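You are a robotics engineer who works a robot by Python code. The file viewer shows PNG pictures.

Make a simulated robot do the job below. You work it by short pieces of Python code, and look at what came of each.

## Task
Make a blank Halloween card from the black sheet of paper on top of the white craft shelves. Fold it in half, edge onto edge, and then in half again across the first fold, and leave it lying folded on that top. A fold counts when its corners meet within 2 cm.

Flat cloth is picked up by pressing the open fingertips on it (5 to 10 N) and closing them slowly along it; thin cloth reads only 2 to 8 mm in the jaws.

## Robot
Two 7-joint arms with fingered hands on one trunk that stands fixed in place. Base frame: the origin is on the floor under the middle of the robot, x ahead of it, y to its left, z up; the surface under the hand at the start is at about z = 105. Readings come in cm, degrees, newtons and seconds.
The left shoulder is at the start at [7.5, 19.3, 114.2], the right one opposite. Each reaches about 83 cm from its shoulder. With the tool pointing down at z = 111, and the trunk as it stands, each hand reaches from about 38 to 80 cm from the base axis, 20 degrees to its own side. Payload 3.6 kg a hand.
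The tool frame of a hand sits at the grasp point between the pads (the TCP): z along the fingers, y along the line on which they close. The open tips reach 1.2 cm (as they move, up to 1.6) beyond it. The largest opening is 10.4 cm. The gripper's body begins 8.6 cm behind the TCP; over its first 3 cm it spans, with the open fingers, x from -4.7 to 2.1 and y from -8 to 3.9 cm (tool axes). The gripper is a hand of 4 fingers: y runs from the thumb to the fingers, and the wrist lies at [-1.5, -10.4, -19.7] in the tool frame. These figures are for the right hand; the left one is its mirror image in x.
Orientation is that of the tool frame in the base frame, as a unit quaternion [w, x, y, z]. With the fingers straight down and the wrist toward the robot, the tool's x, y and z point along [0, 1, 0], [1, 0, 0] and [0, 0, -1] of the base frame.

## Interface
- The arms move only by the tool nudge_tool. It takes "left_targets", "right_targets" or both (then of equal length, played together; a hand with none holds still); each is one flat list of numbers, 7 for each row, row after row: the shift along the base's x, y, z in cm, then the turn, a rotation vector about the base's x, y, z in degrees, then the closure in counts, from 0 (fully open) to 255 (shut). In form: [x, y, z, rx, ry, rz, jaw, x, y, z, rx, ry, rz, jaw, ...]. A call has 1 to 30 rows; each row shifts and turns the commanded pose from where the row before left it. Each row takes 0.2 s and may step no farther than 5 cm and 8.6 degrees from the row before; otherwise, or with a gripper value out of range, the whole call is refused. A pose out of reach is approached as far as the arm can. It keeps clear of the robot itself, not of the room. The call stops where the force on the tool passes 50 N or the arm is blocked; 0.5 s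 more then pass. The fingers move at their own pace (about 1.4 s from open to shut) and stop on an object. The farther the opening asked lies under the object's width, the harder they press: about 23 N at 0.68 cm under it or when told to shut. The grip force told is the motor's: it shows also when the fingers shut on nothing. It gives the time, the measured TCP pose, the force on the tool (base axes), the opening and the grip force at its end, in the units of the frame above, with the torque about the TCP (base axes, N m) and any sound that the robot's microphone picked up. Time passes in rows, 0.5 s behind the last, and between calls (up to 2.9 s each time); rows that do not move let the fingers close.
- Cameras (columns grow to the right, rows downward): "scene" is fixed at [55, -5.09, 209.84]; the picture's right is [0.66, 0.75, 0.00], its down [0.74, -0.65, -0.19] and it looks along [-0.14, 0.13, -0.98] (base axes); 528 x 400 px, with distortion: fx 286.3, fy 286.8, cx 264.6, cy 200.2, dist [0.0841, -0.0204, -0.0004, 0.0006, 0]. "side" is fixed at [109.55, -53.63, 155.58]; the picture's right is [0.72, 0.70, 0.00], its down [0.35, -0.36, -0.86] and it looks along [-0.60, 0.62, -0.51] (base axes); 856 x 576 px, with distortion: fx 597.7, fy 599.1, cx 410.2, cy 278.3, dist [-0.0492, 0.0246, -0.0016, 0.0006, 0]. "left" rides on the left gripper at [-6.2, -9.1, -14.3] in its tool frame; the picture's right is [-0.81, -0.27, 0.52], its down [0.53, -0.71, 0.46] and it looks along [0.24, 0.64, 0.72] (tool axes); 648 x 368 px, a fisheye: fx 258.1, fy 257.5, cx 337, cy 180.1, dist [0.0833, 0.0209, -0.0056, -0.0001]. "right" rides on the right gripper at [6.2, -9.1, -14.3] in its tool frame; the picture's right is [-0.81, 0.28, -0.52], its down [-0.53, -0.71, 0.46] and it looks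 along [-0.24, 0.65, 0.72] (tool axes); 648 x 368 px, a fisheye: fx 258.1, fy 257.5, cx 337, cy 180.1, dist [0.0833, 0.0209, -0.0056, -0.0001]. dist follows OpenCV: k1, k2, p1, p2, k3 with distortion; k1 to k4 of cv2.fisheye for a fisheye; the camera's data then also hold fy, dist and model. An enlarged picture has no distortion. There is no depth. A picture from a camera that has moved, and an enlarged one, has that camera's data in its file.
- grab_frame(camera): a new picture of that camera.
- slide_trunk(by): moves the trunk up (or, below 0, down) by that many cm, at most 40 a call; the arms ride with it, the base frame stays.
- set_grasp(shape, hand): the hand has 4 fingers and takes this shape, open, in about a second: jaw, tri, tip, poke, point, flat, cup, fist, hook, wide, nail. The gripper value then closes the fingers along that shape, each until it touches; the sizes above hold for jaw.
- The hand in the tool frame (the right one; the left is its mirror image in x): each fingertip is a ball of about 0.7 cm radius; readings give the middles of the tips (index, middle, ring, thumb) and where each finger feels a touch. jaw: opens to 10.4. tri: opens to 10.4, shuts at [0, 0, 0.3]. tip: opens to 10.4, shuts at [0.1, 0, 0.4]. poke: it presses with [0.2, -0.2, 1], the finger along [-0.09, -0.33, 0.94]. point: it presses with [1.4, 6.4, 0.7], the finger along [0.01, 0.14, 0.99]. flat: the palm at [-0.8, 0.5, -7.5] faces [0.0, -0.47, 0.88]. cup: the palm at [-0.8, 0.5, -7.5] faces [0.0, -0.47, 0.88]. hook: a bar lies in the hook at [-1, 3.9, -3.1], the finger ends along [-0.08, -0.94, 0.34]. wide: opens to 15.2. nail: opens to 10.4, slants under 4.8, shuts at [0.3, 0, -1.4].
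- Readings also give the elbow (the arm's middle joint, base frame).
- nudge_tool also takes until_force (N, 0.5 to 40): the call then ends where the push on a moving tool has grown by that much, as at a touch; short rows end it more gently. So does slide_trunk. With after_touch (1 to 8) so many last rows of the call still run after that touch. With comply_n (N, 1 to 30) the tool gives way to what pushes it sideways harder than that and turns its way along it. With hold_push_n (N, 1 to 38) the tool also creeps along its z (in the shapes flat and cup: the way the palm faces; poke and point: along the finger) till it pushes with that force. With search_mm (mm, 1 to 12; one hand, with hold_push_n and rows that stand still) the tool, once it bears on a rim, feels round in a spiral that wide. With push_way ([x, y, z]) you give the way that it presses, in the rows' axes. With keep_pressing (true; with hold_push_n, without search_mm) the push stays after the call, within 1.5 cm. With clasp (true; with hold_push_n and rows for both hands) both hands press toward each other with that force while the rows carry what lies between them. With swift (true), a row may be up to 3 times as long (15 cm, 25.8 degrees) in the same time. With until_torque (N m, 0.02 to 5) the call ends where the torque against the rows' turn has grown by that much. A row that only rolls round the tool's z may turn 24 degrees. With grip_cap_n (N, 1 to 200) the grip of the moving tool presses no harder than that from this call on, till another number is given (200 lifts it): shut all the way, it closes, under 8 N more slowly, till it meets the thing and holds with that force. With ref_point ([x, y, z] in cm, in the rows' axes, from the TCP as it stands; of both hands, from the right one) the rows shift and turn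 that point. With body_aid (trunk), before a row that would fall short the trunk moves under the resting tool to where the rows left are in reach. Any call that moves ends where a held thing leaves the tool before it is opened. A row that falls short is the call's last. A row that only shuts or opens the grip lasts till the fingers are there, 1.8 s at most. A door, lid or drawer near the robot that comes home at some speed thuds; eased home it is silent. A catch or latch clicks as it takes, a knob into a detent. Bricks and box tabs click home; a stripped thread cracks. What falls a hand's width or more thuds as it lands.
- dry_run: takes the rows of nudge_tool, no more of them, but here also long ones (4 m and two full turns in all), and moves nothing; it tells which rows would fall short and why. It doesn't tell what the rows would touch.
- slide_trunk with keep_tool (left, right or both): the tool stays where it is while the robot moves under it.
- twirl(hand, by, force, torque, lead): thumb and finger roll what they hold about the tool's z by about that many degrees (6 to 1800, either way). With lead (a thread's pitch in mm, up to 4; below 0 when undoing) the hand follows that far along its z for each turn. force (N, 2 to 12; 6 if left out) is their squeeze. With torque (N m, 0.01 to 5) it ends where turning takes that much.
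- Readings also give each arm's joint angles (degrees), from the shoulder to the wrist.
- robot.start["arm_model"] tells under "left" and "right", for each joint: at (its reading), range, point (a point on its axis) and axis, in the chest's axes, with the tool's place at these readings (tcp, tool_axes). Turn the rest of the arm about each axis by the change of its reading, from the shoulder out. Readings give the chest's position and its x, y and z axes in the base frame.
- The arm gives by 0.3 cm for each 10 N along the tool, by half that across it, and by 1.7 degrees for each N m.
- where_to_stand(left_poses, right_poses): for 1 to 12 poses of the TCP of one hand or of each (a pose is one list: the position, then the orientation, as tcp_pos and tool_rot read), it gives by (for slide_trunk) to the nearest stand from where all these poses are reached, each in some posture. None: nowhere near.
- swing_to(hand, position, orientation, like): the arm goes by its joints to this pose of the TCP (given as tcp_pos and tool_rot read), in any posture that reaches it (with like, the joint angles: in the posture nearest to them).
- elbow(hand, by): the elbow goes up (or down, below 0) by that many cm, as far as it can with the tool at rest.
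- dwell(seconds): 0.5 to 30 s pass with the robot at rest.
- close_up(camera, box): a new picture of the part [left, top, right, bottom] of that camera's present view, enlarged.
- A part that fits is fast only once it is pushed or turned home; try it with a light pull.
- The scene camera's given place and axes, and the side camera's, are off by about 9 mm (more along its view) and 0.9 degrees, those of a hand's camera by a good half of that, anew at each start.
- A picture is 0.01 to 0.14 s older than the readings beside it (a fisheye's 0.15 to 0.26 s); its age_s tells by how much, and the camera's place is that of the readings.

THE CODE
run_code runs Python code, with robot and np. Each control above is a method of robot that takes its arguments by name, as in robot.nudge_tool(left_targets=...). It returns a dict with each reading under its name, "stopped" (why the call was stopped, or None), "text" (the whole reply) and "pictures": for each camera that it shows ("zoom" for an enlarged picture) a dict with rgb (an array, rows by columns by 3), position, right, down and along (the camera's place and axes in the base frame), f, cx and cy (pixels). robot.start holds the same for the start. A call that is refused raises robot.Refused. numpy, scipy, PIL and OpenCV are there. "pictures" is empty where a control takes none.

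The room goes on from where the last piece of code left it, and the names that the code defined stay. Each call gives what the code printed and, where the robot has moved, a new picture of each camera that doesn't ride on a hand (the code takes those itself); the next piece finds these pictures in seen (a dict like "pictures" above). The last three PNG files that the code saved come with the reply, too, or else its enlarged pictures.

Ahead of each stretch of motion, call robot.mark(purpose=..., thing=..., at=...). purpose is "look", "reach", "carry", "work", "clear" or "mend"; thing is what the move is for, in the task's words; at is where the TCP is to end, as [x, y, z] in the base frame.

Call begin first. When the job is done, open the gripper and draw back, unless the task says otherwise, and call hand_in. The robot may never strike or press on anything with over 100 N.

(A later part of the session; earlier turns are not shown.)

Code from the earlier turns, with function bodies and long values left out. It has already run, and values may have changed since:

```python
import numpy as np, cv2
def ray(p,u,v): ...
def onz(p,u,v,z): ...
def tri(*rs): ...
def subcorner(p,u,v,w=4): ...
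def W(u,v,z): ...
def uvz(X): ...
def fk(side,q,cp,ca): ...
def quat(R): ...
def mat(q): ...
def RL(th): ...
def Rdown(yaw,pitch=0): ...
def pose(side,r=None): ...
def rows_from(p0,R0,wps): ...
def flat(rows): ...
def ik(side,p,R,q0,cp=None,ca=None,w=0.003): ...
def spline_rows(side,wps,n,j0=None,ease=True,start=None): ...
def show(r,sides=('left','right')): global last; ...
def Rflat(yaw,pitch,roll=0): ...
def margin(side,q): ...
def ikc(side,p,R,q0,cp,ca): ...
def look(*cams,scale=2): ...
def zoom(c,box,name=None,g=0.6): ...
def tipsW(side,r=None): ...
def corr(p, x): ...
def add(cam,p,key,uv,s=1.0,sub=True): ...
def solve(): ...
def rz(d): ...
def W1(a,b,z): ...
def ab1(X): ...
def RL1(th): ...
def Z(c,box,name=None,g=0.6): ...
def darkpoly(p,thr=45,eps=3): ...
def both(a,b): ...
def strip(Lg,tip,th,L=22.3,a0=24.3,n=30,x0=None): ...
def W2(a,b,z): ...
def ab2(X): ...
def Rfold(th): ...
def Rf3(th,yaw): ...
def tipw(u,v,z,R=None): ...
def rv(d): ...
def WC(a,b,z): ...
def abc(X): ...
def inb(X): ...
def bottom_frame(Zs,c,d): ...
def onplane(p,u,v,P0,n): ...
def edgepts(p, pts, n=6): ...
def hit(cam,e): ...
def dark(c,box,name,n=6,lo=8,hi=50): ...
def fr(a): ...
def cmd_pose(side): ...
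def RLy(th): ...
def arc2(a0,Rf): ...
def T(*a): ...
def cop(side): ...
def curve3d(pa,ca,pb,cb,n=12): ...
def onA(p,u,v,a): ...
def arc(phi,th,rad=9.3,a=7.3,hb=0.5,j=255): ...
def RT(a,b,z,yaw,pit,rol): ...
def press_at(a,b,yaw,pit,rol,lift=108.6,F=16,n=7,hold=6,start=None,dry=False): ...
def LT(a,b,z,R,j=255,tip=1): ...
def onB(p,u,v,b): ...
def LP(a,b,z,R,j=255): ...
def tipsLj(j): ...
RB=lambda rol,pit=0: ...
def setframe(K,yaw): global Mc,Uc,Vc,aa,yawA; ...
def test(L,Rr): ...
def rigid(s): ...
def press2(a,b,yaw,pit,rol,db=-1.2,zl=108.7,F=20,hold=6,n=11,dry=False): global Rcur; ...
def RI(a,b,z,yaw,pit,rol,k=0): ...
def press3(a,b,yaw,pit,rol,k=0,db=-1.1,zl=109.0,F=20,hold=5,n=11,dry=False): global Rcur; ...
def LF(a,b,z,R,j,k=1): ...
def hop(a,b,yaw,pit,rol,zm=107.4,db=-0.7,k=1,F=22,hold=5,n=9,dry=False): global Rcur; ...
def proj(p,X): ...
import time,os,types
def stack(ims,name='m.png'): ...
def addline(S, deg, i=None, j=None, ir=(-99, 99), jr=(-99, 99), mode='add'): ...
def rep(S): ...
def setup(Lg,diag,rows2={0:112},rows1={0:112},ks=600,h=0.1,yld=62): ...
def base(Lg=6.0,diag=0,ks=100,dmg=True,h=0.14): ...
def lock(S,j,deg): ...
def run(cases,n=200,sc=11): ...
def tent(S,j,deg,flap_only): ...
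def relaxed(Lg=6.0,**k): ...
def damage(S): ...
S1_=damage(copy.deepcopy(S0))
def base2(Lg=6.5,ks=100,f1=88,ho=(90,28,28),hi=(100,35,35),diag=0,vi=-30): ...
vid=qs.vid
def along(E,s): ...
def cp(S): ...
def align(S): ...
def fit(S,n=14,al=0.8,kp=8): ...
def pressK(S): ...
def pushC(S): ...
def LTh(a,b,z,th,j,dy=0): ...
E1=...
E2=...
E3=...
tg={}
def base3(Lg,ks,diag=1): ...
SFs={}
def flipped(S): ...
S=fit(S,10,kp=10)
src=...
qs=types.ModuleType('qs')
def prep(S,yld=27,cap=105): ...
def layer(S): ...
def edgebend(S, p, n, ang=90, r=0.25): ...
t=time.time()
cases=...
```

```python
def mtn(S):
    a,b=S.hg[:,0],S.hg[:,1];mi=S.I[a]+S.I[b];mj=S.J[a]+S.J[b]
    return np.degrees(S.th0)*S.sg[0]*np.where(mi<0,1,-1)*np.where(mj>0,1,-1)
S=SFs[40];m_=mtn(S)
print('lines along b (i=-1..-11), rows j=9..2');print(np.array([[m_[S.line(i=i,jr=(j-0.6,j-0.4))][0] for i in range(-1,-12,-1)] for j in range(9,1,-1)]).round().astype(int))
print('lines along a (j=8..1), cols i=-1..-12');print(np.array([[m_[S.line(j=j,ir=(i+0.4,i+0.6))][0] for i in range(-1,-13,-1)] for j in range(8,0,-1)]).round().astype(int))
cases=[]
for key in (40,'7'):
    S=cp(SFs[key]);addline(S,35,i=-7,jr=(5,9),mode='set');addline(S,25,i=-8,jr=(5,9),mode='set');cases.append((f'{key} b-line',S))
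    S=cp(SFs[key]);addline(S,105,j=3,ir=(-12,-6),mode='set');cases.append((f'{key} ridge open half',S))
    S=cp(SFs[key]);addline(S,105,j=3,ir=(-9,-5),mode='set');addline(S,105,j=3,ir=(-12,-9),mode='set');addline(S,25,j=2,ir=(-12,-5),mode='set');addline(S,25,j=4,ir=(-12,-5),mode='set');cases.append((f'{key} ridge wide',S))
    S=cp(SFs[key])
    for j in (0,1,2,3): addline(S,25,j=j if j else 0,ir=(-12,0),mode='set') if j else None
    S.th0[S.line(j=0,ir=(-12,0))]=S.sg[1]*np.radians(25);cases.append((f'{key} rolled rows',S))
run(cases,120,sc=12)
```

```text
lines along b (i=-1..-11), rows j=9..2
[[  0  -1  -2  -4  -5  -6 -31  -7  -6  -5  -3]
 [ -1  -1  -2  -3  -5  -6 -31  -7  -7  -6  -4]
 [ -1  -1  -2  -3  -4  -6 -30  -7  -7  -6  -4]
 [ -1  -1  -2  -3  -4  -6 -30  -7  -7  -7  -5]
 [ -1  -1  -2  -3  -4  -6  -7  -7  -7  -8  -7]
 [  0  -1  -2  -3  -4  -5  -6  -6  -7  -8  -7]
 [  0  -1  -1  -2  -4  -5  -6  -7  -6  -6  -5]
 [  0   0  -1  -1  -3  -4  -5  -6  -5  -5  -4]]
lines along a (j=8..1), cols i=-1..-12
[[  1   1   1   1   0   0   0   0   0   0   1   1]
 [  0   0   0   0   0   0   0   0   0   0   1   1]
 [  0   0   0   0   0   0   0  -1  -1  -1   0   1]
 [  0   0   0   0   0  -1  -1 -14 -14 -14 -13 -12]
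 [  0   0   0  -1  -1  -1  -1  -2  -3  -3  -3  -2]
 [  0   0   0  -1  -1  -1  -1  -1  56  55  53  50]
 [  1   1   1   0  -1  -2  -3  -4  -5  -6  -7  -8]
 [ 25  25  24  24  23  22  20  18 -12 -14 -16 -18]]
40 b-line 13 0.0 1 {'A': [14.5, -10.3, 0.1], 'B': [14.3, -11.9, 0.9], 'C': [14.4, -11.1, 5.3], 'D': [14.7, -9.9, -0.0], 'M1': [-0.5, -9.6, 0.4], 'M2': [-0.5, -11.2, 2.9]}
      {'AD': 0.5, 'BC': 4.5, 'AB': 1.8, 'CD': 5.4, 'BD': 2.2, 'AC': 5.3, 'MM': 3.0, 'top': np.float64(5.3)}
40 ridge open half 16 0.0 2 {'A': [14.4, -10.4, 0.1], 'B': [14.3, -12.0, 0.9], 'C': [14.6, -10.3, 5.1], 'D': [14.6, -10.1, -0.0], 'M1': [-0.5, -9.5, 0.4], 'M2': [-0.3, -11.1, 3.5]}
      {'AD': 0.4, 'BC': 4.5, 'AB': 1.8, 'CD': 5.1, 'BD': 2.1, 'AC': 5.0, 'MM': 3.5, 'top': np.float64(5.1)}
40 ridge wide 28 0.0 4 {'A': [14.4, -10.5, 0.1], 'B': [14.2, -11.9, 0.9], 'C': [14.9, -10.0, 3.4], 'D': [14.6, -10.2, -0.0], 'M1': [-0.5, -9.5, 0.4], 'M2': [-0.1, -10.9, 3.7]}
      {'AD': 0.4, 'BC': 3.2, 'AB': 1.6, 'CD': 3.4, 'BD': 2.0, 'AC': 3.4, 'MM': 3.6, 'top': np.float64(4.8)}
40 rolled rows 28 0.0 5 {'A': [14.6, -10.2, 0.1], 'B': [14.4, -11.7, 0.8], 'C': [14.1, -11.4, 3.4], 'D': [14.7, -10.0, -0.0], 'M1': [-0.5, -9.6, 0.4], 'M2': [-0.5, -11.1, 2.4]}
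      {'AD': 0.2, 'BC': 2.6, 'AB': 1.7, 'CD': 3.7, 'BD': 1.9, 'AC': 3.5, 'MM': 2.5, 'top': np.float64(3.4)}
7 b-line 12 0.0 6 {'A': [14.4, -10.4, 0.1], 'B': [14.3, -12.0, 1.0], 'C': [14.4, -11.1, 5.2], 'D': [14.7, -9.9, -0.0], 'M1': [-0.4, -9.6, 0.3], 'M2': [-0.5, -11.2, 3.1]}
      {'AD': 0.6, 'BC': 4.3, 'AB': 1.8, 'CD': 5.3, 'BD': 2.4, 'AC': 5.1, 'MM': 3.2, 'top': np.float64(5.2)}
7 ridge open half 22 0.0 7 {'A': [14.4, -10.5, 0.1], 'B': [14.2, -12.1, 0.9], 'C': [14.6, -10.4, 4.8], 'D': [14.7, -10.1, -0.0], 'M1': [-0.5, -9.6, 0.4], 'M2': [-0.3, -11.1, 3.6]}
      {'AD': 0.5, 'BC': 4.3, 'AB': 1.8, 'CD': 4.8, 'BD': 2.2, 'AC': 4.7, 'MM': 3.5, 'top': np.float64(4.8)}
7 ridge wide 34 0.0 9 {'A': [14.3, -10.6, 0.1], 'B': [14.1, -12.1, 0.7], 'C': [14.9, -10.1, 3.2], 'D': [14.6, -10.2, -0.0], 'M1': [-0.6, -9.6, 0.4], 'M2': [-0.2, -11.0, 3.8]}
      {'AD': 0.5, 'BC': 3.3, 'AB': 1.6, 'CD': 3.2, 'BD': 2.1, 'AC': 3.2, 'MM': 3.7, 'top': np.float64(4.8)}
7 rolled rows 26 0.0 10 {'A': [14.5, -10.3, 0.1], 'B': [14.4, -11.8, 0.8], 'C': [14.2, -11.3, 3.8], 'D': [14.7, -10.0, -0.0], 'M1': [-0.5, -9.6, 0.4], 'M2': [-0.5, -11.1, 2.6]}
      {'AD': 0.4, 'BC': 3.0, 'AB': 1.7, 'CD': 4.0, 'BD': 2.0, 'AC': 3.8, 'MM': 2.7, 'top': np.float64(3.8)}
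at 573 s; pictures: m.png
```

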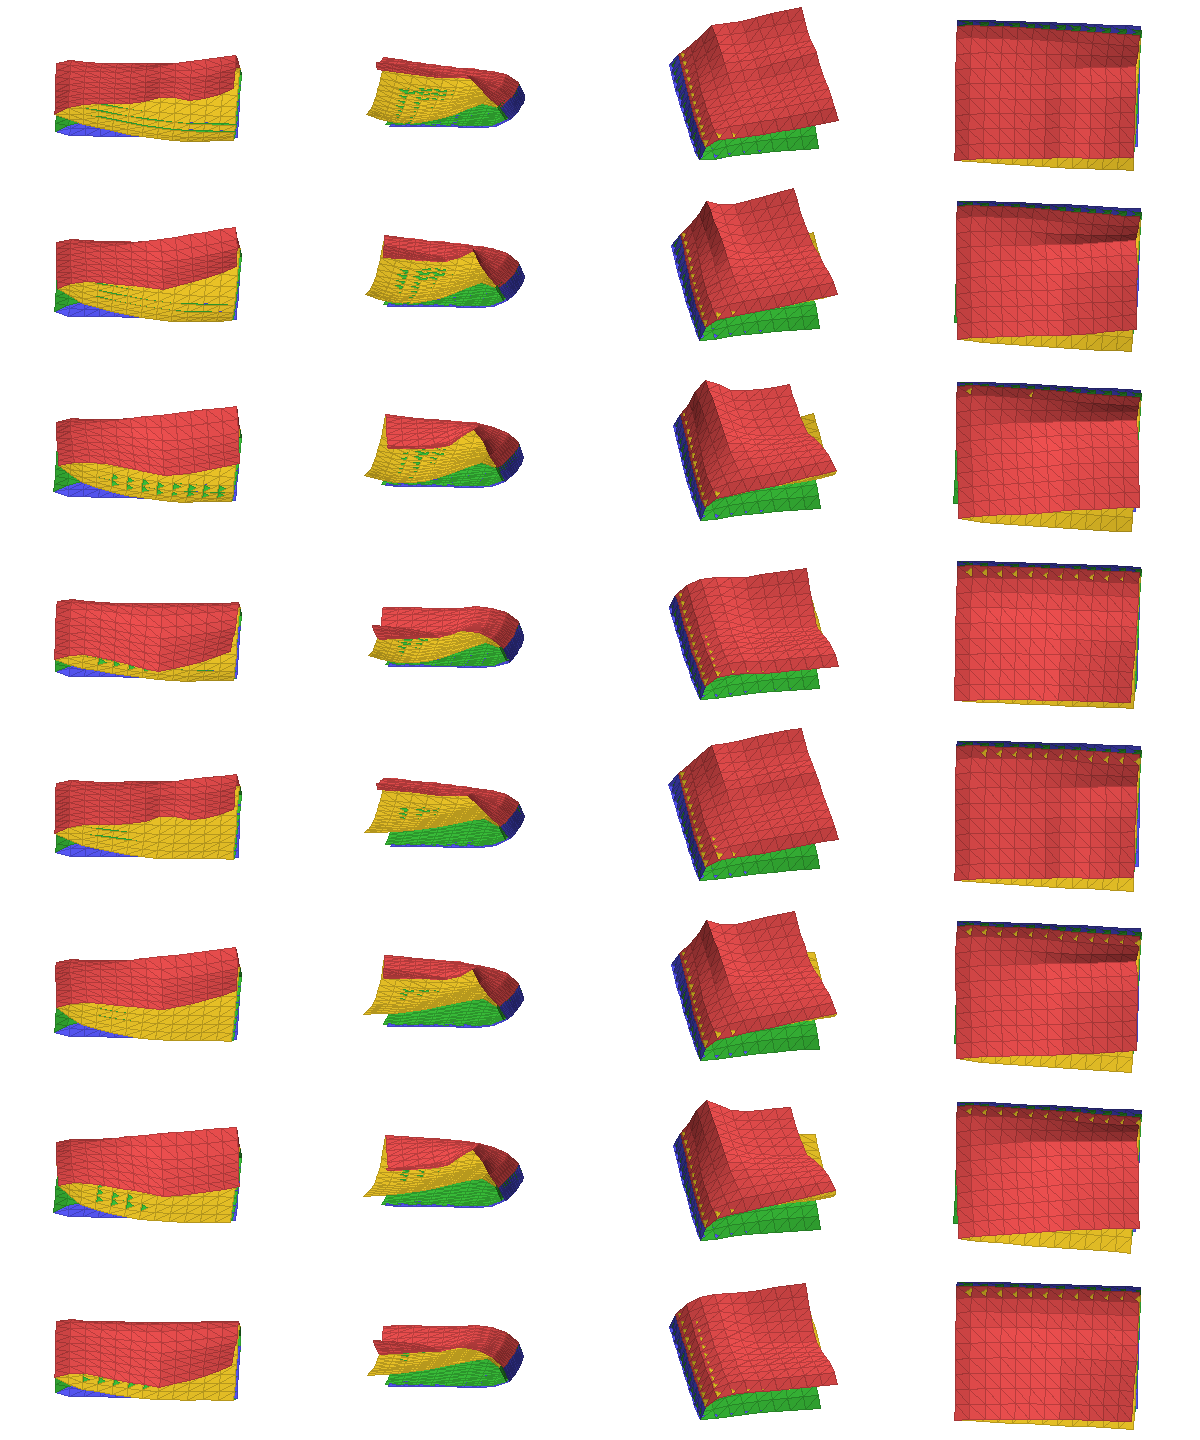

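```python
def pattern(S,rows,ridge=25):
    S=cp(S);s1,so=S.sg
    for j in range(-3,4):
        v=rows.get(j,0)
        S.th0[S.line(j=j,ir=(-12,0))]=so*np.radians(v);S.th0[S.line(j=j,ir=(0,12))]=-so*np.radians(v)
    if 3 not in rows: addline(S,ridge,j=3,ir=(-12,-8),mode='set')
    return S
cases=[]
for key in ('7',):
    for nm,rw in (('P1',{-2:12,-1:25,0:105,1:25}),('P2',{-2:12,-1:25,0:105,1:25,2:25}),('P3',{-2:12,-1:25,0:25,1:105}),('P5',{-2:25,-1:25,0:105,1:25,2:25,3:25}),('P6',{-2:12,-1:25,0:25,1:105,2:25,3:25}),('P7',{-2:12,-1:90,0:25,1:25,3:105})):
        cases.append((nm,pattern(SFs[key],rw)))
run(cases,150,sc=12)
```

```text
P1 149 0.01 6 {'A': [14.4, -10.9, 0.2], 'B': [14.5, -10.9, 1.0], 'C': [14.3, -9.9, 5.2], 'D': [14.7, -10.4, -0.0], 'M1': [-0.5, -10.1, 0.4], 'M2': [-0.4, -10.2, 3.0]}
      {'AD': 0.6, 'BC': 4.3, 'AB': 0.8, 'CD': 5.2, 'BD': 1.1, 'AC': 5.1, 'MM': 2.6, 'top': np.float64(5.2)}
P2 39 0.0 8 {'A': [14.4, -10.9, 0.2], 'B': [14.6, -10.5, 0.9], 'C': [14.3, -10.1, 4.0], 'D': [14.6, -10.6, -0.0], 'M1': [-0.5, -10.2, 0.4], 'M2': [-0.4, -10.0, 2.4]}
      {'AD': 0.4, 'BC': 3.1, 'AB': 0.8, 'CD': 4.0, 'BD': 0.9, 'AC': 3.9, 'MM': 2.0, 'top': np.float64(4.0)}
P3 47 0.0 11 {'A': [14.3, -11.5, 0.8], 'B': [14.5, -9.7, 1.6], 'C': [14.3, -8.6, 5.6], 'D': [14.7, -10.9, -0.0], 'M1': [-0.5, -10.7, 0.4], 'M2': [-0.4, -9.0, 3.2]}
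      {'AD': 1.1, 'BC': 4.2, 'AB': 2.0, 'CD': 6.1, 'BD': 2.0, 'AC': 5.6, 'MM': 3.3, 'top': np.float64(5.6)}
P5 149 0.01 18 {'A': [14.4, -10.9, 0.5], 'B': [14.6, -10.4, 1.0], 'C': [14.3, -10.3, 3.3], 'D': [14.7, -10.5, -0.0], 'M1': [-0.5, -10.2, 0.3], 'M2': [-0.5, -10.0, 2.0]}
      {'AD': 0.7, 'BC': 2.3, 'AB': 0.7, 'CD': 3.3, 'BD': 1.0, 'AC': 2.9, 'MM': 1.7, 'top': np.float64(3.3)}
P6 53 0.0 20 {'A': [14.4, -11.6, 0.8], 'B': [14.7, -9.0, 1.4], 'C': [14.4, -8.6, 3.8], 'D': [14.6, -11.2, -0.0], 'M1': [-0.5, -10.9, 0.4], 'M2': [-0.4, -8.6, 2.3]}
      {'AD': 0.9, 'BC': 2.5, 'AB': 2.7, 'CD': 4.6, 'BD': 2.6, 'AC': 4.2, 'MM': 3.0, 'top': np.float64(3.8)}
P7 56 0.0 23 {'A': [14.0, -11.7, 2.3], 'B': [14.7, -8.8, 2.3], 'C': [14.3, -9.2, 4.1], 'D': [14.9, -10.6, -0.0], 'M1': [-0.4, -10.7, 0.2], 'M2': [-0.5, -8.3, 2.1]}
      {'AD': 2.7, 'BC': 1.9, 'AB': 3.0, 'CD': 4.4, 'BD': 2.9, 'AC': 3.1, 'MM': 3.1, 'top': np.float64(5.1)}
at 573 s; pictures: m.png
```

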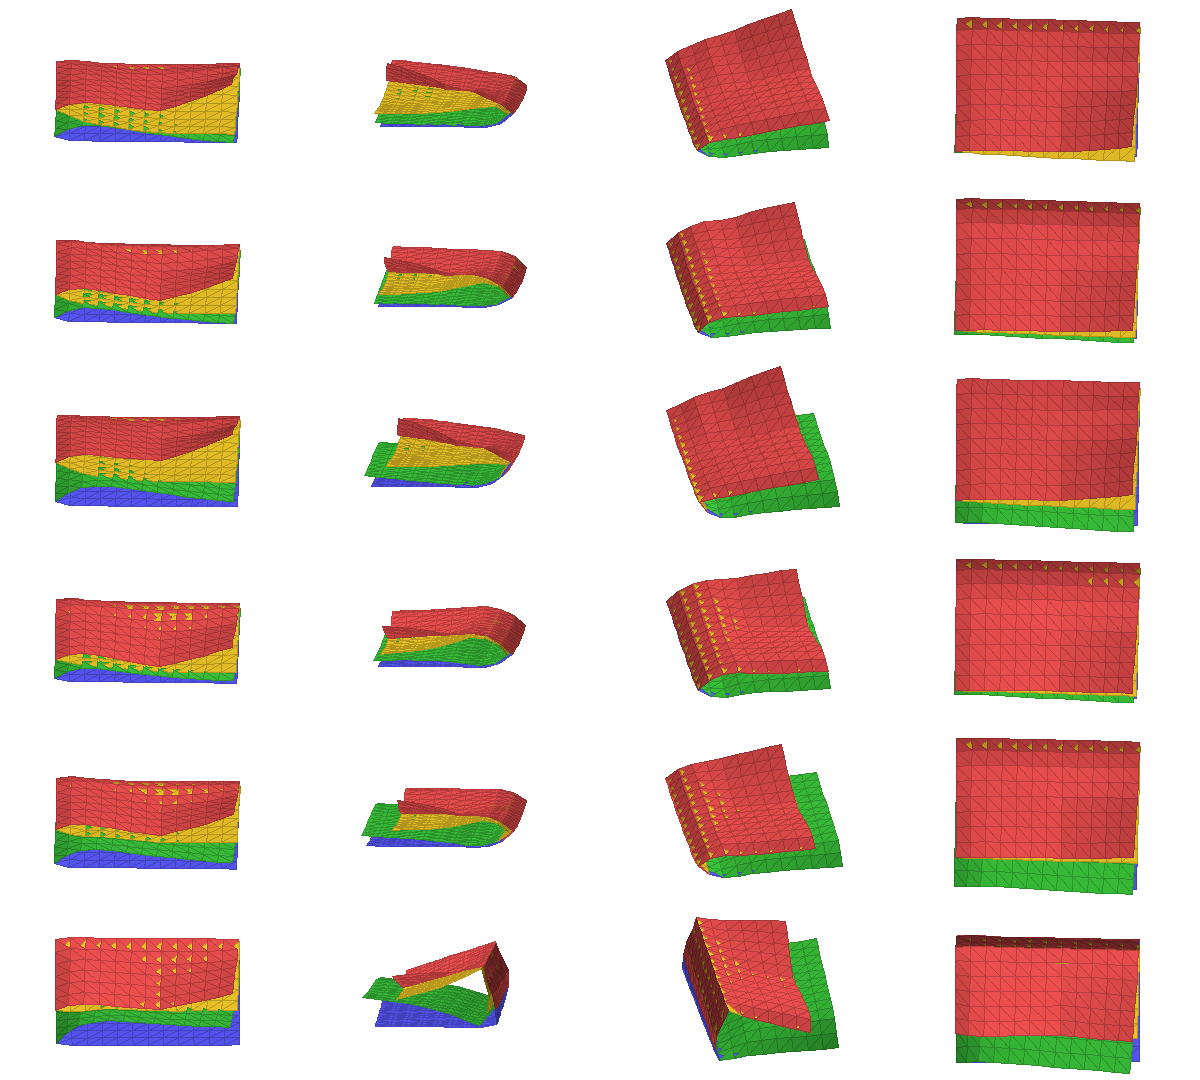

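```python
import inspect
ps=Z('side',[385,190,515,275],'s.png')
pl=Z('left',[230,100,560,368],'l.png')
pr=Z('right',[240,20,440,190],'r.png')
```

```text
at 573 s; pictures: s.png.png, l.png.png, r.png.png
```

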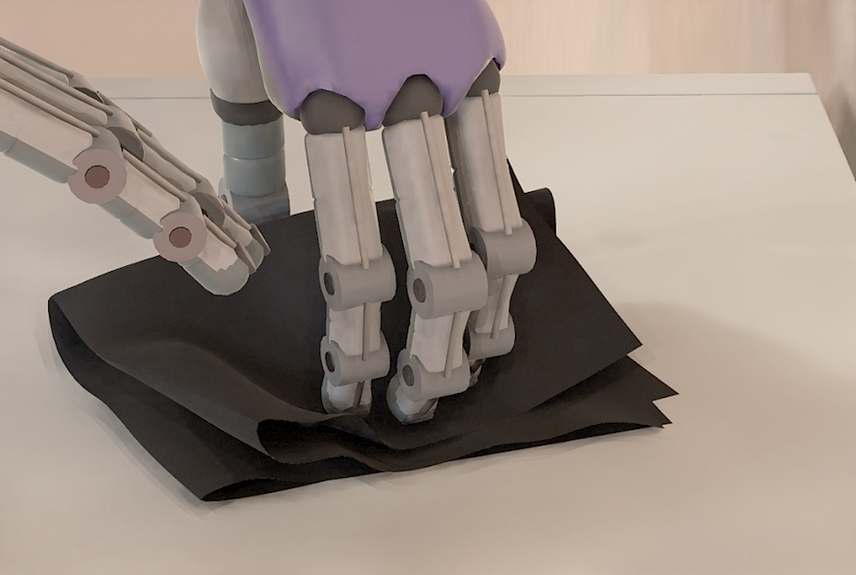

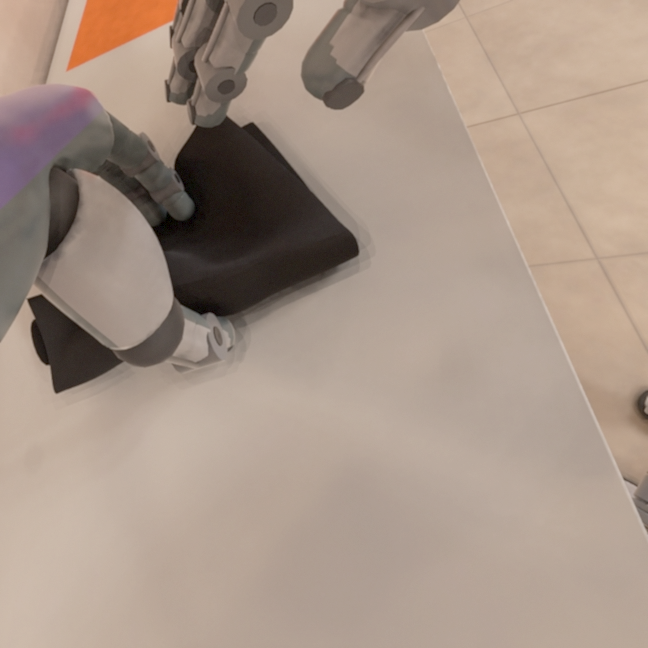

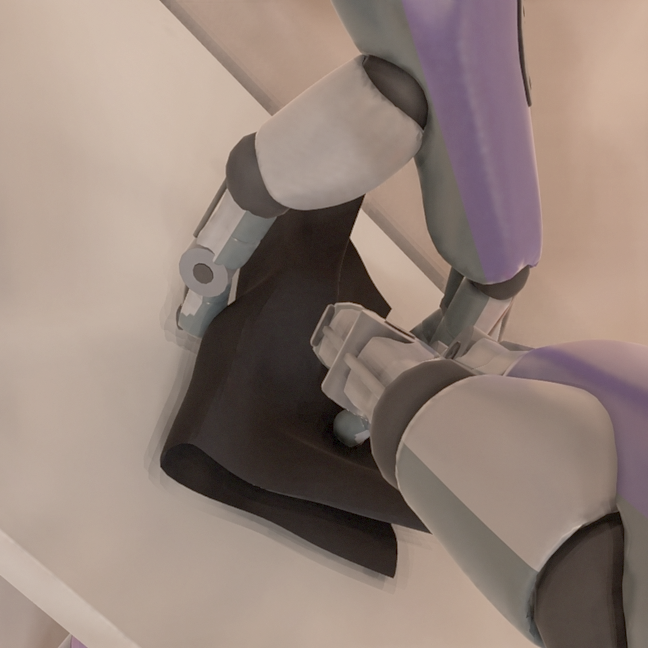

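```python
p,R=pose('left')
rows=[[0,0,0.35,0,0,0,100],[0,0,0.35,0,0,0,100],[0,0,0.5,0,0,0,95],[0,0,0.8,0,0,0,85],[0,0,1.2,0,0,0,70],[0,0,1.6,0,0,0,55],[0,0,1.8,0,0,0,40],[0,0,1.6,0,0,0,25],[0,0,1.2,0,0,0,20],[0,0,0.6,0,0,0,20]]
d=robot.dry_run(left_targets=flat(rows));print(d['text'][:300])
robot.mark(purpose='clear',thing='folded black card',at=(p+np.array([0,0,9.5])).round(1).tolist())
r=robot.nudge_tool(left_targets=flat(rows));show(r,('left',))
ps=Z('side',[385,190,515,275],'s')
pl=Z('left',[230,100,560,368],'l')
pr=Z('right',[240,20,440,190],'r')
```

```text
every row is in reach
left fingertips at the last pose, as now bent (base frame): [[47.1, 19.4, 115.7], [48.4, 20.6, 115.7], [48.5, 22.3, 116.1], [41.1, 22.6, 116.1]]
t 575.8 stopped None
left tcp uvz [ 15.9    8.89 116.16] F [0.1, 0.6, -0.4] T [0.01, 0.03, -0.02] gap 9.64 grip 0.1 q [3.4, 116.9, 60.4, 115.6, 110.4, -73.6, 26.8] elbow [-21.13   8.36 127.86]
   tips [[21.06, 10.05, 115.48], [20.72, 11.73, 115.53], [20.17, 13.23, 115.94], [10.64, 7.05, 116.09]]
  | left joints allow a turn about the tool's z of: [120.0, -100.0]
  | chest position: [5.81, -0.03, 114.76]
at 576 s; pictures: scene, side, s.png, l.png, r.png
```

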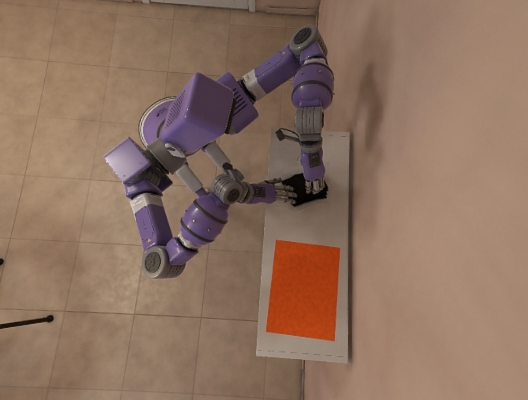

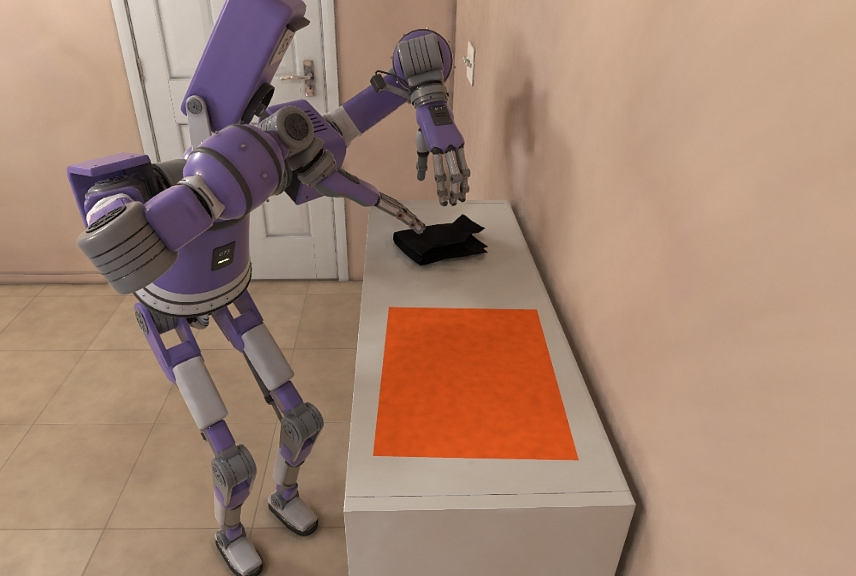

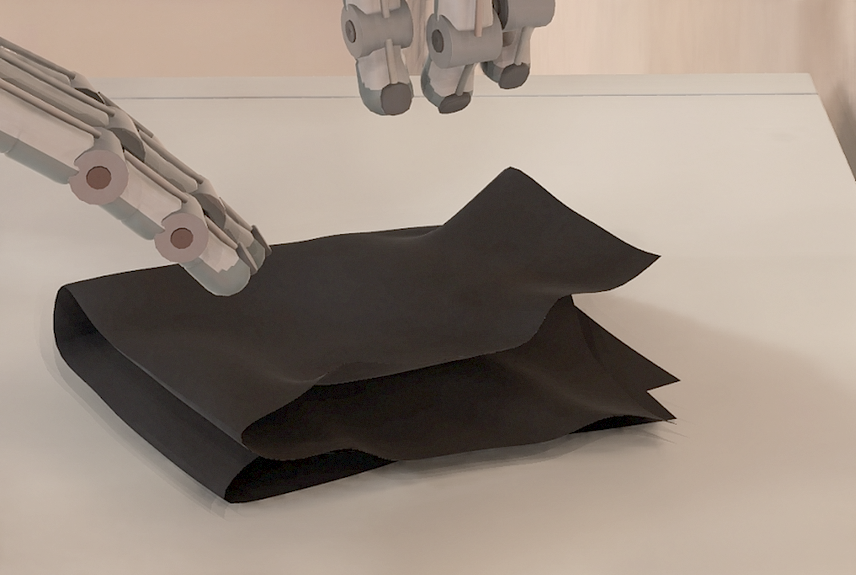

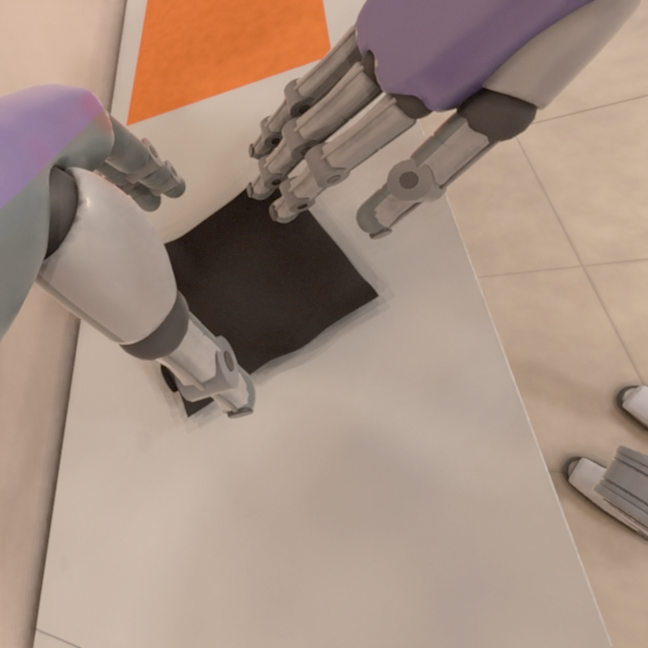

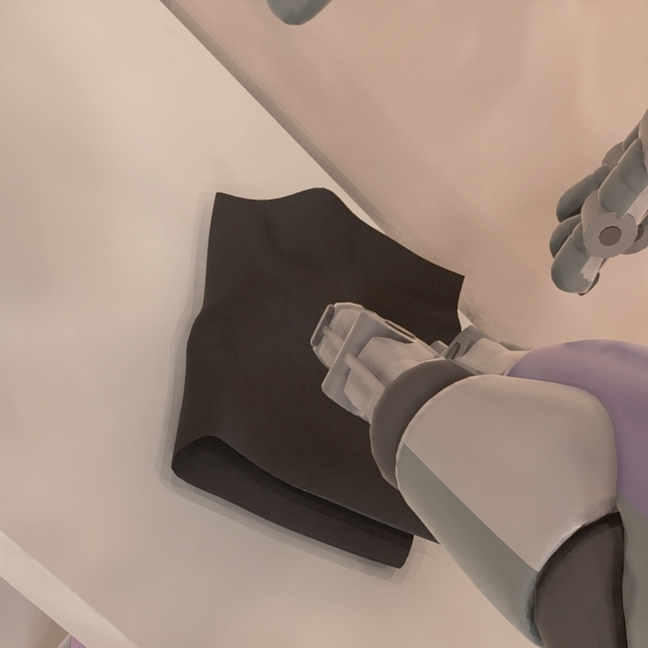

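```python
print('C',T((ps,661,256),(pr,465,276)))
print('ridge',T((ps,512,167),(pr,318,188)))
print('M1',T((ps,230,501),(pr,403,567)))
print('K',T((ps,56,340),(pr,173,467),(pl,379,296)))
for nm,uv in dict(D=(680,380),B=(676,419),M1=(230,501)).items():
    print(nm,[abc(onz(ps,*uv,z)).round(1).tolist() for z in (105.1,105.5,106)])
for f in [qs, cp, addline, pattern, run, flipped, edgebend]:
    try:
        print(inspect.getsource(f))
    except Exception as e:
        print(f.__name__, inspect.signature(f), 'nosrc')
print(SFs.keys())
```

```text
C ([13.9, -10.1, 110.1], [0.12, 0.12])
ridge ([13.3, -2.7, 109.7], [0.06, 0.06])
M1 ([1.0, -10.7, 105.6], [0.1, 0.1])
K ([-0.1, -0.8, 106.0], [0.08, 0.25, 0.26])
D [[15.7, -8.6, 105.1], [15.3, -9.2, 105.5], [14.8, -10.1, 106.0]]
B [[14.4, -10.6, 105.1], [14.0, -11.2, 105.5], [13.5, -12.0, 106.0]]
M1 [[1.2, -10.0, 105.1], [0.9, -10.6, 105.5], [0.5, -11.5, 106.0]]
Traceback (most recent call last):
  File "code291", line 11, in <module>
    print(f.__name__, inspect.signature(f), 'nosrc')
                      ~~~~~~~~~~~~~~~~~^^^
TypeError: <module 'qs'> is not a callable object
at 576 s; pictures: none, as the robot has not moved
```

```python
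print(qs.__file__ if hasattr(qs,'__file__') else 'nofile')
try:
    print(open(qs.__file__).read())
except Exception as e: print(e, dir(qs))
print(SFs.keys())
import os; print(os.cpu_count())
```

```text
nofile
module 'qs' has no attribute '__file__' ['H', 'Image', 'ImageDraw', 'NS', 'NT', 'Sheet', '__builtins__', '__doc__', '__loader__', '__name__', '__package__', '__spec__', 'cKDTree', 'cho_factor', 'cho_solve', 'cr', 'dot', 'np', 'solveh_banded', 'sp', 'splu', 'time', 'vid']
dict_keys([40, 150, '7'])
2
at 576 s; pictures: none, as the robot has not moved
```

```python
from PIL import Image
def avg(cam,box,n=6):
    A=[np.array(robot.close_up(camera=cam,box=box)['pictures']['zoom']['rgb'],float) for _ in range(n)]
    return np.mean(A,0)
def enh(A,name,lo=None,hi=None):
    g=A.mean(2);m=g<np.percentile(g,60)*0.5
    lo=np.percentile(g[m],1) if lo is None else lo;hi=np.percentile(g[m],97) if hi is None else hi
    o=np.clip((g-lo)/(hi-lo),0,1)*230
    o[g>hi*1.5]=255
    Image.fromarray(o.astype('uint8')).save(name)
enh(avg('side',[388,208,496,272]),'e1.png')
enh(avg('right',[285,62,400,178]),'e2.png')
enh(avg('left',[290,160,440,290]),'e3.png')
```

```text
at 576 s; pictures: e1.png, e2.png, e3.png
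```

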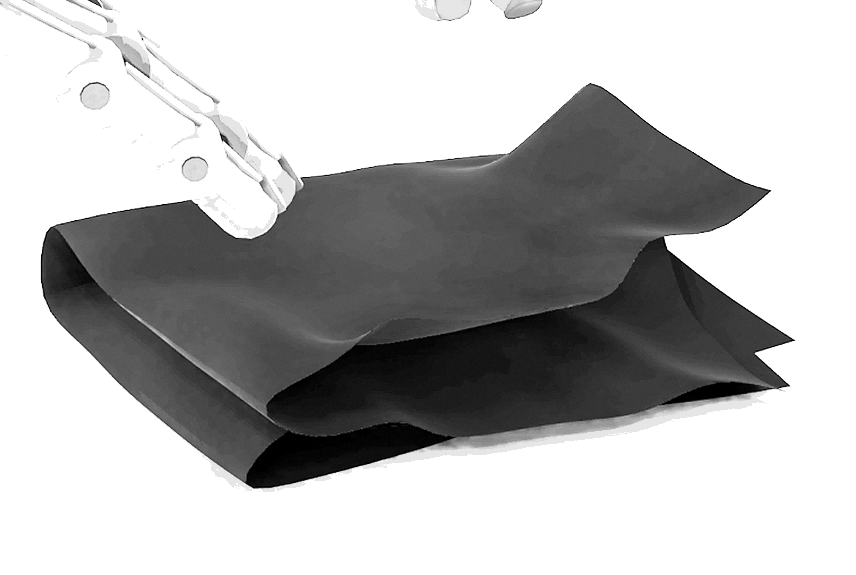

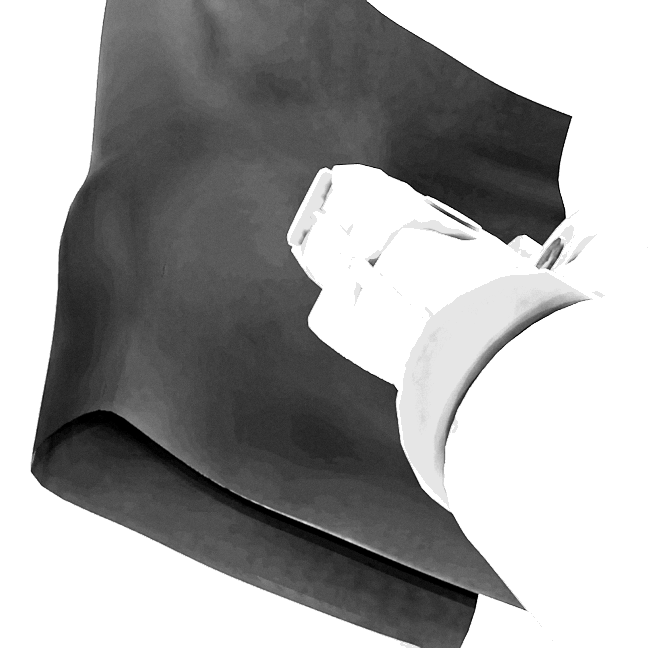

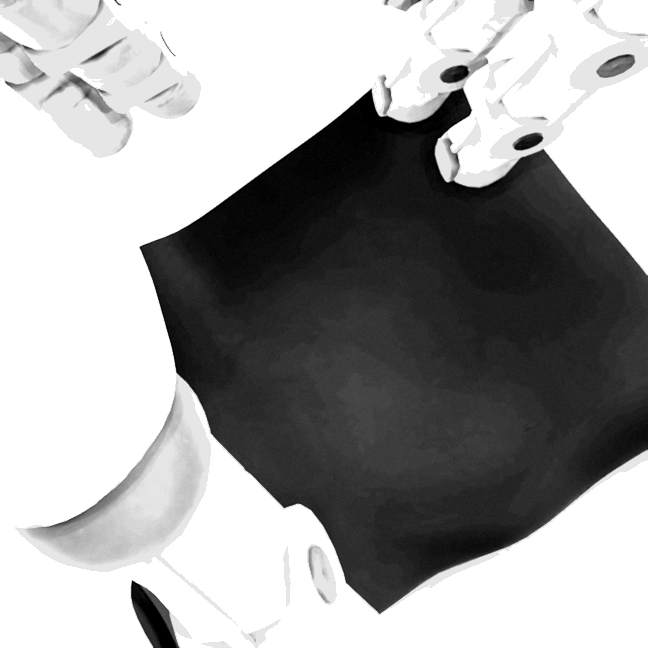

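```python
def mkline(S,deg,**k):
    S=cp(S);addline(S,deg,**k);return S
def diagline(S,deg,c,sgn=1):
    # edges on the line (-I)*sgn+J=c in the outer flap quadrant
    S=cp(S);a,b=S.hg[:,0],S.hg[:,1]
    f=lambda v:(-S.I[v])*sgn+S.J[v]
    m=(f(a)==c)&(f(b)==c)&(S.I[a]<0)&(S.J[a]>0)&(S.J[b]>0)
    mi=S.I[a]+S.I[b];mj=S.J[a]+S.J[b];sg=S.sg[0]*np.where(mi<0,1,-1)*np.where(mj>0,1,-1)
    S.th0[m]+=sg[m]*np.radians(deg);print('n',m.sum());return S
S=SFs[40]
def nowarp(S,jmin=2):
    S=cp(S);a,b=S.hg[:,0],S.hg[:,1];m=(S.I[a]+S.I[b]<-3)&(S.J[a]+S.J[b]>=2*jmin);S.th0[m]=0;return S
run([('fit',cp(S)),('i-7 +40',mkline(S,40,i=-7,jr=(3,9))),('i-7 +70',mkline(S,70,i=-7,jr=(3,9))),('i-8 +70',mkline(S,70,i=-8,jr=(3,9))),('diag 60',diagline(S,60,15)),('nowarp',nowarp(S))],n=120)
```

```text
n 0
fit 0 0.0 0 {'A': [14.5, -10.3, 0.1], 'B': [14.3, -12.0, 0.9], 'C': [13.9, -10.8, 6.5], 'D': [14.7, -9.9, -0.0], 'M1': [-0.4, -9.6, 0.4], 'M2': [-0.5, -11.2, 2.9]}
      {'AD': 0.5, 'BC': 5.7, 'AB': 1.9, 'CD': 6.6, 'BD': 2.3, 'AC': 6.4, 'MM': 3.0, 'top': np.float64(6.5)}
i-7 +40 10 0.0 1 {'A': [14.5, -10.3, 0.1], 'B': [14.3, -11.9, 0.9], 'C': [14.3, -10.9, 5.8], 'D': [14.7, -9.9, -0.0], 'M1': [-0.5, -9.6, 0.4], 'M2': [-0.5, -11.2, 2.9]}
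      {'AD': 0.5, 'BC': 5.0, 'AB': 1.8, 'CD': 5.9, 'BD': 2.2, 'AC': 5.7, 'MM': 3.0, 'top': np.float64(5.8)}
i-7 +70 14 0.0 2 {'A': [14.5, -10.3, 0.1], 'B': [14.3, -11.9, 0.9], 'C': [14.3, -11.0, 5.3], 'D': [14.7, -9.9, -0.0], 'M1': [-0.5, -9.6, 0.4], 'M2': [-0.5, -11.2, 2.9]}
      {'AD': 0.5, 'BC': 4.5, 'AB': 1.8, 'CD': 5.4, 'BD': 2.2, 'AC': 5.3, 'MM': 3.0, 'top': np.float64(5.3)}
i-8 +70 13 0.0 3 {'A': [14.5, -10.3, 0.1], 'B': [14.4, -11.9, 0.9], 'C': [14.2, -11.1, 5.3], 'D': [14.7, -9.9, -0.0], 'M1': [-0.4, -9.6, 0.4], 'M2': [-0.5, -11.2, 3.0]}
      {'AD': 0.5, 'BC': 4.5, 'AB': 1.8, 'CD': 5.5, 'BD': 2.2, 'AC': 5.3, 'MM': 3.1, 'top': np.float64(5.3)}
diag 60 0 0.0 3 {'A': [14.5, -10.3, 0.1], 'B': [14.3, -12.0, 0.9], 'C': [13.9, -10.8, 6.5], 'D': [14.7, -9.9, -0.0], 'M1': [-0.4, -9.6, 0.4], 'M2': [-0.5, -11.2, 2.9]}
      {'AD': 0.5, 'BC': 5.7, 'AB': 1.9, 'CD': 6.6, 'BD': 2.3, 'AC': 6.4, 'MM': 3.0, 'top': np.float64(6.5)}
nowarp 24 0.0 4 {'A': [14.5, -10.3, 0.1], 'B': [14.3, -12.0, 0.9], 'C': [14.4, -11.6, 4.0], 'D': [14.7, -9.8, -0.0], 'M1': [-0.4, -9.6, 0.4], 'M2': [-0.6, -11.3, 2.8]}
      {'AD': 0.5, 'BC': 3.1, 'AB': 1.9, 'CD': 4.4, 'BD': 2.4, 'AC': 4.1, 'MM': 2.9, 'top': np.float64(4.0)}
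at 576 s; pictures: m.png
```

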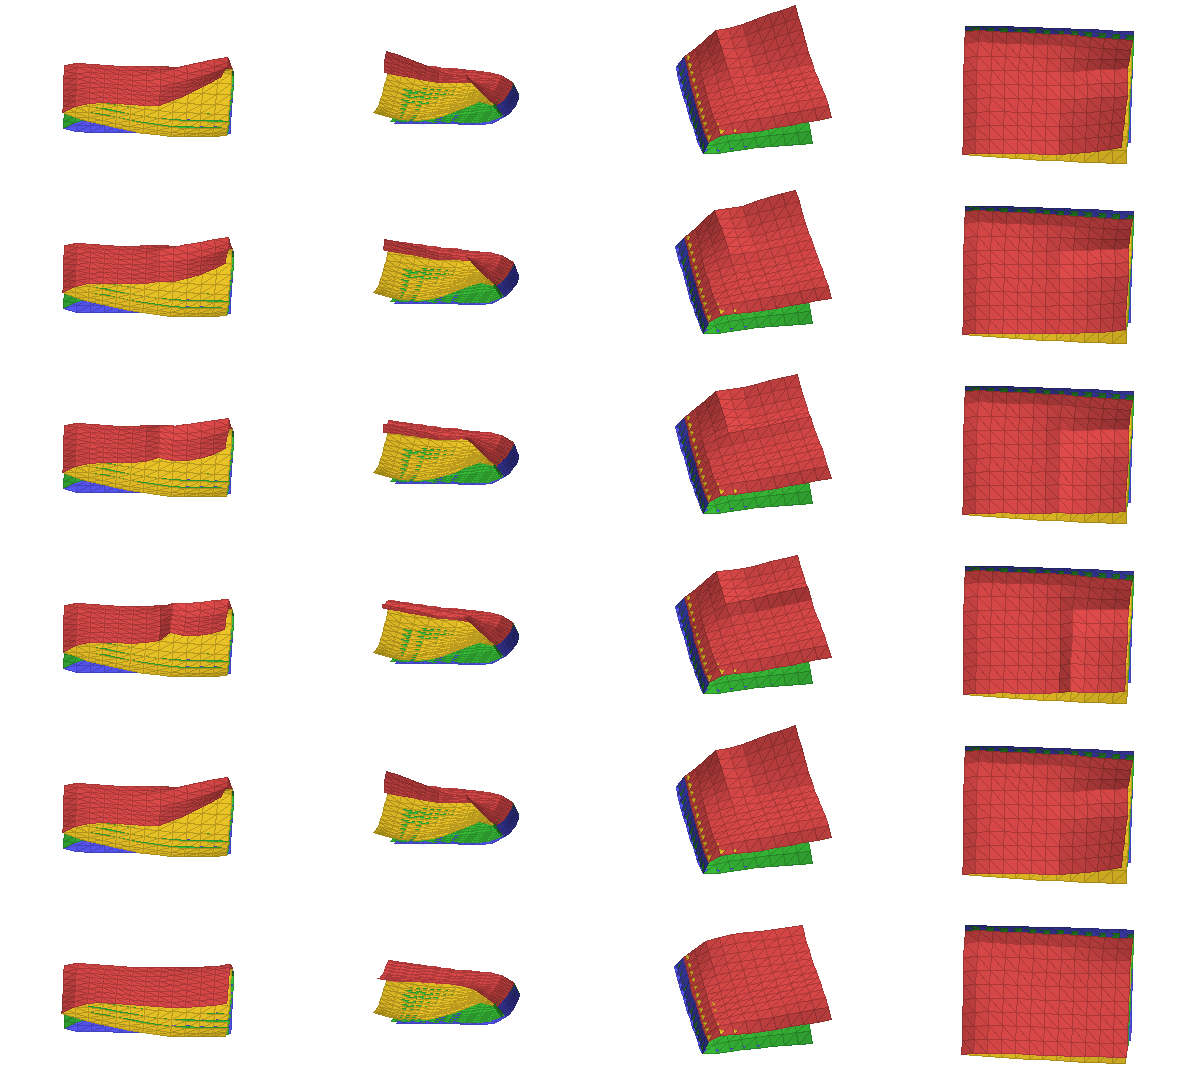

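```python
print(src[:900])
cs=[]
for nm,f1,f2 in [('clean 100/25',{0:100,1:25,-1:25},{0:100,1:25,-1:25}),('clean 100/0',{0:100},{0:100}),('clean 100/10',{0:100,1:10,-1:10},{0:100,1:10,-1:10})]:
    S=setup(5.5,1,f1,f2,ks=40,h=0.12,yld=27);cs.append((nm,S))
run(cs,n=200)
```

```text
        s.T=np.array(T); I,J=np.meshgrid(np.arange(-12,13),np.arange(-9,10),indexing='
clean 100/25 199 0.06 12 {'A': [14.4, -13.1, 0.1], 'B': [14.6, -13.0, 0.2], 'C': [15.8, -10.7, 1.4], 'D': [15.5, -10.9, -0.0], 'M1': [0.2, -11.6, 0.1], 'M2': [0.8, -11.6, 3.8]}
      {'AD': 2.5, 'BC': 2.9, 'AB': 0.2, 'CD': 1.4, 'BD': 2.3, 'AC': 3.1, 'MM': 3.7, 'top': np.float64(3.9)}
clean 100/0 199 0.18 23 {'A': [14.3, -13.2, 0.3], 'B': [14.4, -13.1, 0.7], 'C': [15.7, -9.7, 4.8], 'D': [15.4, -11.0, -0.0], 'M1': [0.2, -11.6, -0.0], 'M2': [0.5, -11.1, 4.6]}
      {'AD': 2.5, 'BC': 5.5, 'AB': 0.4, 'CD': 5.0, 'BD': 2.4, 'AC': 5.9, 'MM': 4.6, 'top': np.float64(4.8)}
clean 100/10 125 0.0 31 {'A': [14.4, -13.1, 0.1], 'B': [14.5, -13.0, 0.3], 'C': [15.8, -10.3, 3.3], 'D': [15.4, -11.0, -0.0], 'M1': [0.2, -11.5, -0.0], 'M2': [0.6, -11.3, 4.1]}
      {'AD': 2.3, 'BC': 4.2, 'AB': 0.2, 'CD': 3.4, 'BD': 2.2, 'AC': 4.5, 'MM': 4.1, 'top': np.float64(4.3)}
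at 576 s; pictures: m.png
```

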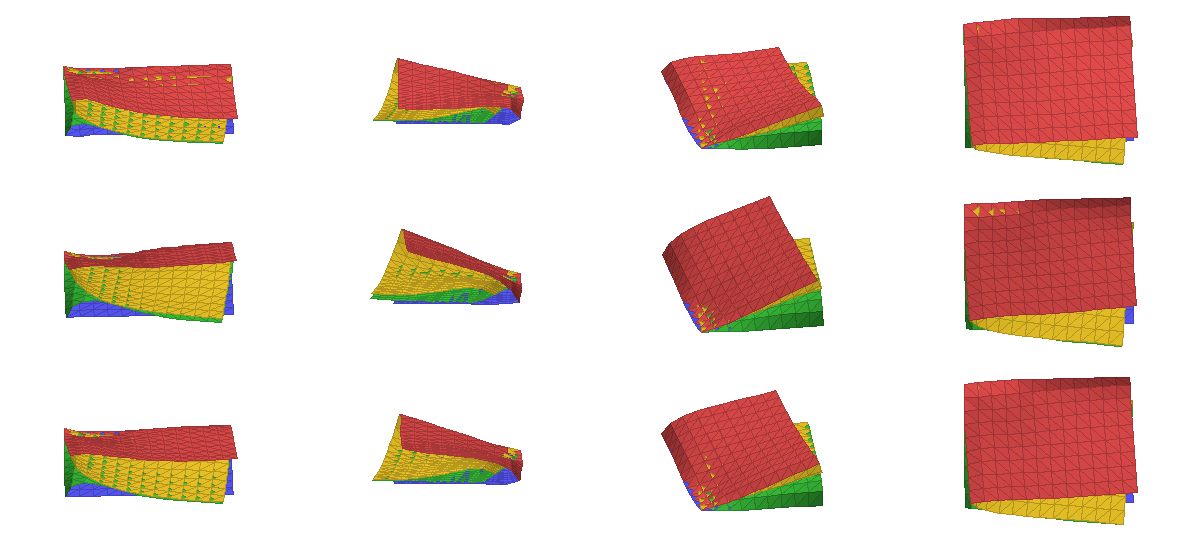

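```python
def curl(S,rows,both=True,ir=(-12,0)):
    S=cp(S);s1,so=S.sg
    for j,v in rows.items():
        m=S.line(j=j,ir=ir);S.th0[m]=so*np.maximum(so*S.th0[m],np.radians(v))
        if both:
            m=S.line(j=j,ir=(-ir[1],-ir[0]));S.th0[m]=-so*np.maximum(-so*S.th0[m],np.radians(v))
    return S
S=SFs[40]
M=mtn(S)
np.set_printoptions(linewidth=200)
print('outer rows (j) vs i')
for j in range(-3,9):
    print(j,[int(M[S.line(j=j,ir=(i,i+1))][0]*(1 if j>0 else -1)) for i in range(-1,-13,-1)])
print('outer cols')
for i in range(-1,-12,-1):
    print(i,[int(M[S.line(i=i,jr=(j,j+1))][0]) for j in range(0,9)])
run([('2-3',curl(S,{0:25,1:25,2:25,3:25})),('2-5',curl(S,{j:25 for j in range(0,6)})),('2-7',curl(S,{j:25 for j in range(0,8)})),('outer 2-6',curl(S,{j:25 for j in range(0,7)},False)),('base -2..-4',curl(S,{j:25 for j in (-2,-3,-4)}))],n=150)
```

```text
outer rows (j) vs i
-3 [-3, -3, -4, -3, -2, -1, 0, 0, 2, 3, 6, 7]
-2 [8, 7, 6, 5, 4, 4, 5, 7, 9, 11, 13, 16]
-1 [100, 101, 102, 103, 102, 101, 100, 99, 97, 95, 93, 90]
0 [25, 25, 24, 24, 22, 21, 19, 16, 5, 2, -1, -3]
1 [25, 25, 24, 23, 23, 21, 19, 17, -11, -14, -16, -17]
2 [0, 1, 0, 0, 0, -1, -2, -4, -5, -6, -7, -7]
3 [0, 0, 0, 0, 0, -1, -1, -1, 56, 55, 52, 50]
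4 [0, 0, 0, 0, 0, -1, -1, -2, -2, -2, -2, -2]
5 [0, 0, 0, 0, 0, 0, 0, -13, -14, -14, -13, -11]
6 [0, 0, 0, 0, 0, 0, 0, 0, 0, 0, 0, 1]
7 [0, 0, 0, 0, 0, 0, 0, 0, 0, 0, 0, 1]
8 [0, 0, 0, 0, 0, 0, 0, 0, 0, 0, 0, 1]
outer cols
-1 [0, 0, 0, 0, 0, 0, 0, 0, 0]
-2 [0, 0, 0, 0, 0, -1, -1, 0, 0]
-3 [0, 0, -1, -1, -1, -1, -1, -2, -2]
-4 [0, -1, -2, -2, -2, -3, -3, -3, -3]
-5 [-1, -2, -3, -4, -4, -4, -4, -4, -4]
-6 [-1, -4, -5, -5, -5, -5, -6, -6, -5]
-7 [-2, -4, -6, -6, -6, -29, -30, -30, -31]
-8 [-2, -5, -6, -6, -6, -7, -7, -7, -7]
-9 [-2, -5, -6, -7, -7, -7, -7, -6, -6]
-10 [-2, -5, -5, -7, -7, -7, -6, -5, -5]
-11 [-2, -3, -4, -7, -6, -5, -4, -3, -3]
2-3 30 0.0 2 {'A': [14.5, -10.4, 0.1], 'B': [14.6, -11.0, 0.5], 'C': [14.3, -11.0, 2.9], 'D': [14.6, -10.1, -0.0], 'M1': [-0.5, -9.7, 0.3], 'M2': [-0.5, -10.7, 1.7]}
      {'AD': 0.3, 'BC': 2.4, 'AB': 0.7, 'CD': 3.1, 'BD': 1.0, 'AC': 2.9, 'MM': 1.7, 'top': np.float64(3.5)}
2-5 49 0.0 5 {'A': [14.4, -10.6, 0.1], 'B': [14.7, -10.2, 0.4], 'C': [14.6, -10.1, 1.4], 'D': [14.6, -10.3, -0.0], 'M1': [-0.6, -9.8, 0.3], 'M2': [-0.5, -10.0, 1.2]}
      {'AD': 0.4, 'BC': 1.0, 'AB': 0.6, 'CD': 1.4, 'BD': 0.4, 'AC': 1.4, 'MM': 0.9, 'top': np.float64(3.9)}
2-7 77 0.0 9 {'A': [14.5, -10.7, 0.1], 'B': [14.6, -8.9, 0.3], 'C': [14.7, -8.9, 1.1], 'D': [14.6, -10.4, -0.0], 'M1': [-0.5, -10.0, 0.3], 'M2': [-0.5, -8.6, 1.0]}
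      {'AD': 0.3, 'BC': 0.8, 'AB': 1.8, 'CD': 1.9, 'BD': 1.5, 'AC': 2.1, 'MM': 1.6, 'top': np.float64(4.6)}
outer 2-6 42 0.0 11 {'A': [14.5, -10.3, 0.1], 'B': [14.3, -11.7, 0.7], 'C': [14.5, -10.6, 0.9], 'D': [14.7, -10.1, -0.0], 'M1': [-0.5, -9.6, 0.4], 'M2': [-0.5, -11.0, 2.6]}
      {'AD': 0.3, 'BC': 1.1, 'AB': 1.5, 'CD': 1.0, 'BD': 1.8, 'AC': 0.9, 'MM': 2.6, 'top': np.float64(3.6)}
base -2..-4 34 0.0 14 {'A': [14.5, -9.9, 0.1], 'B': [14.4, -12.7, 0.5], 'C': [13.8, -12.8, 3.9], 'D': [14.8, -9.2, -0.0], 'M1': [-0.5, -9.1, 0.1], 'M2': [-0.7, -12.2, 1.4]}
      {'AD': 0.8, 'BC': 3.5, 'AB': 2.8, 'CD': 5.4, 'BD': 3.6, 'AC': 4.8, 'MM': 3.4, 'top': np.float64(3.9)}
at 576 s; pictures: m.png
```

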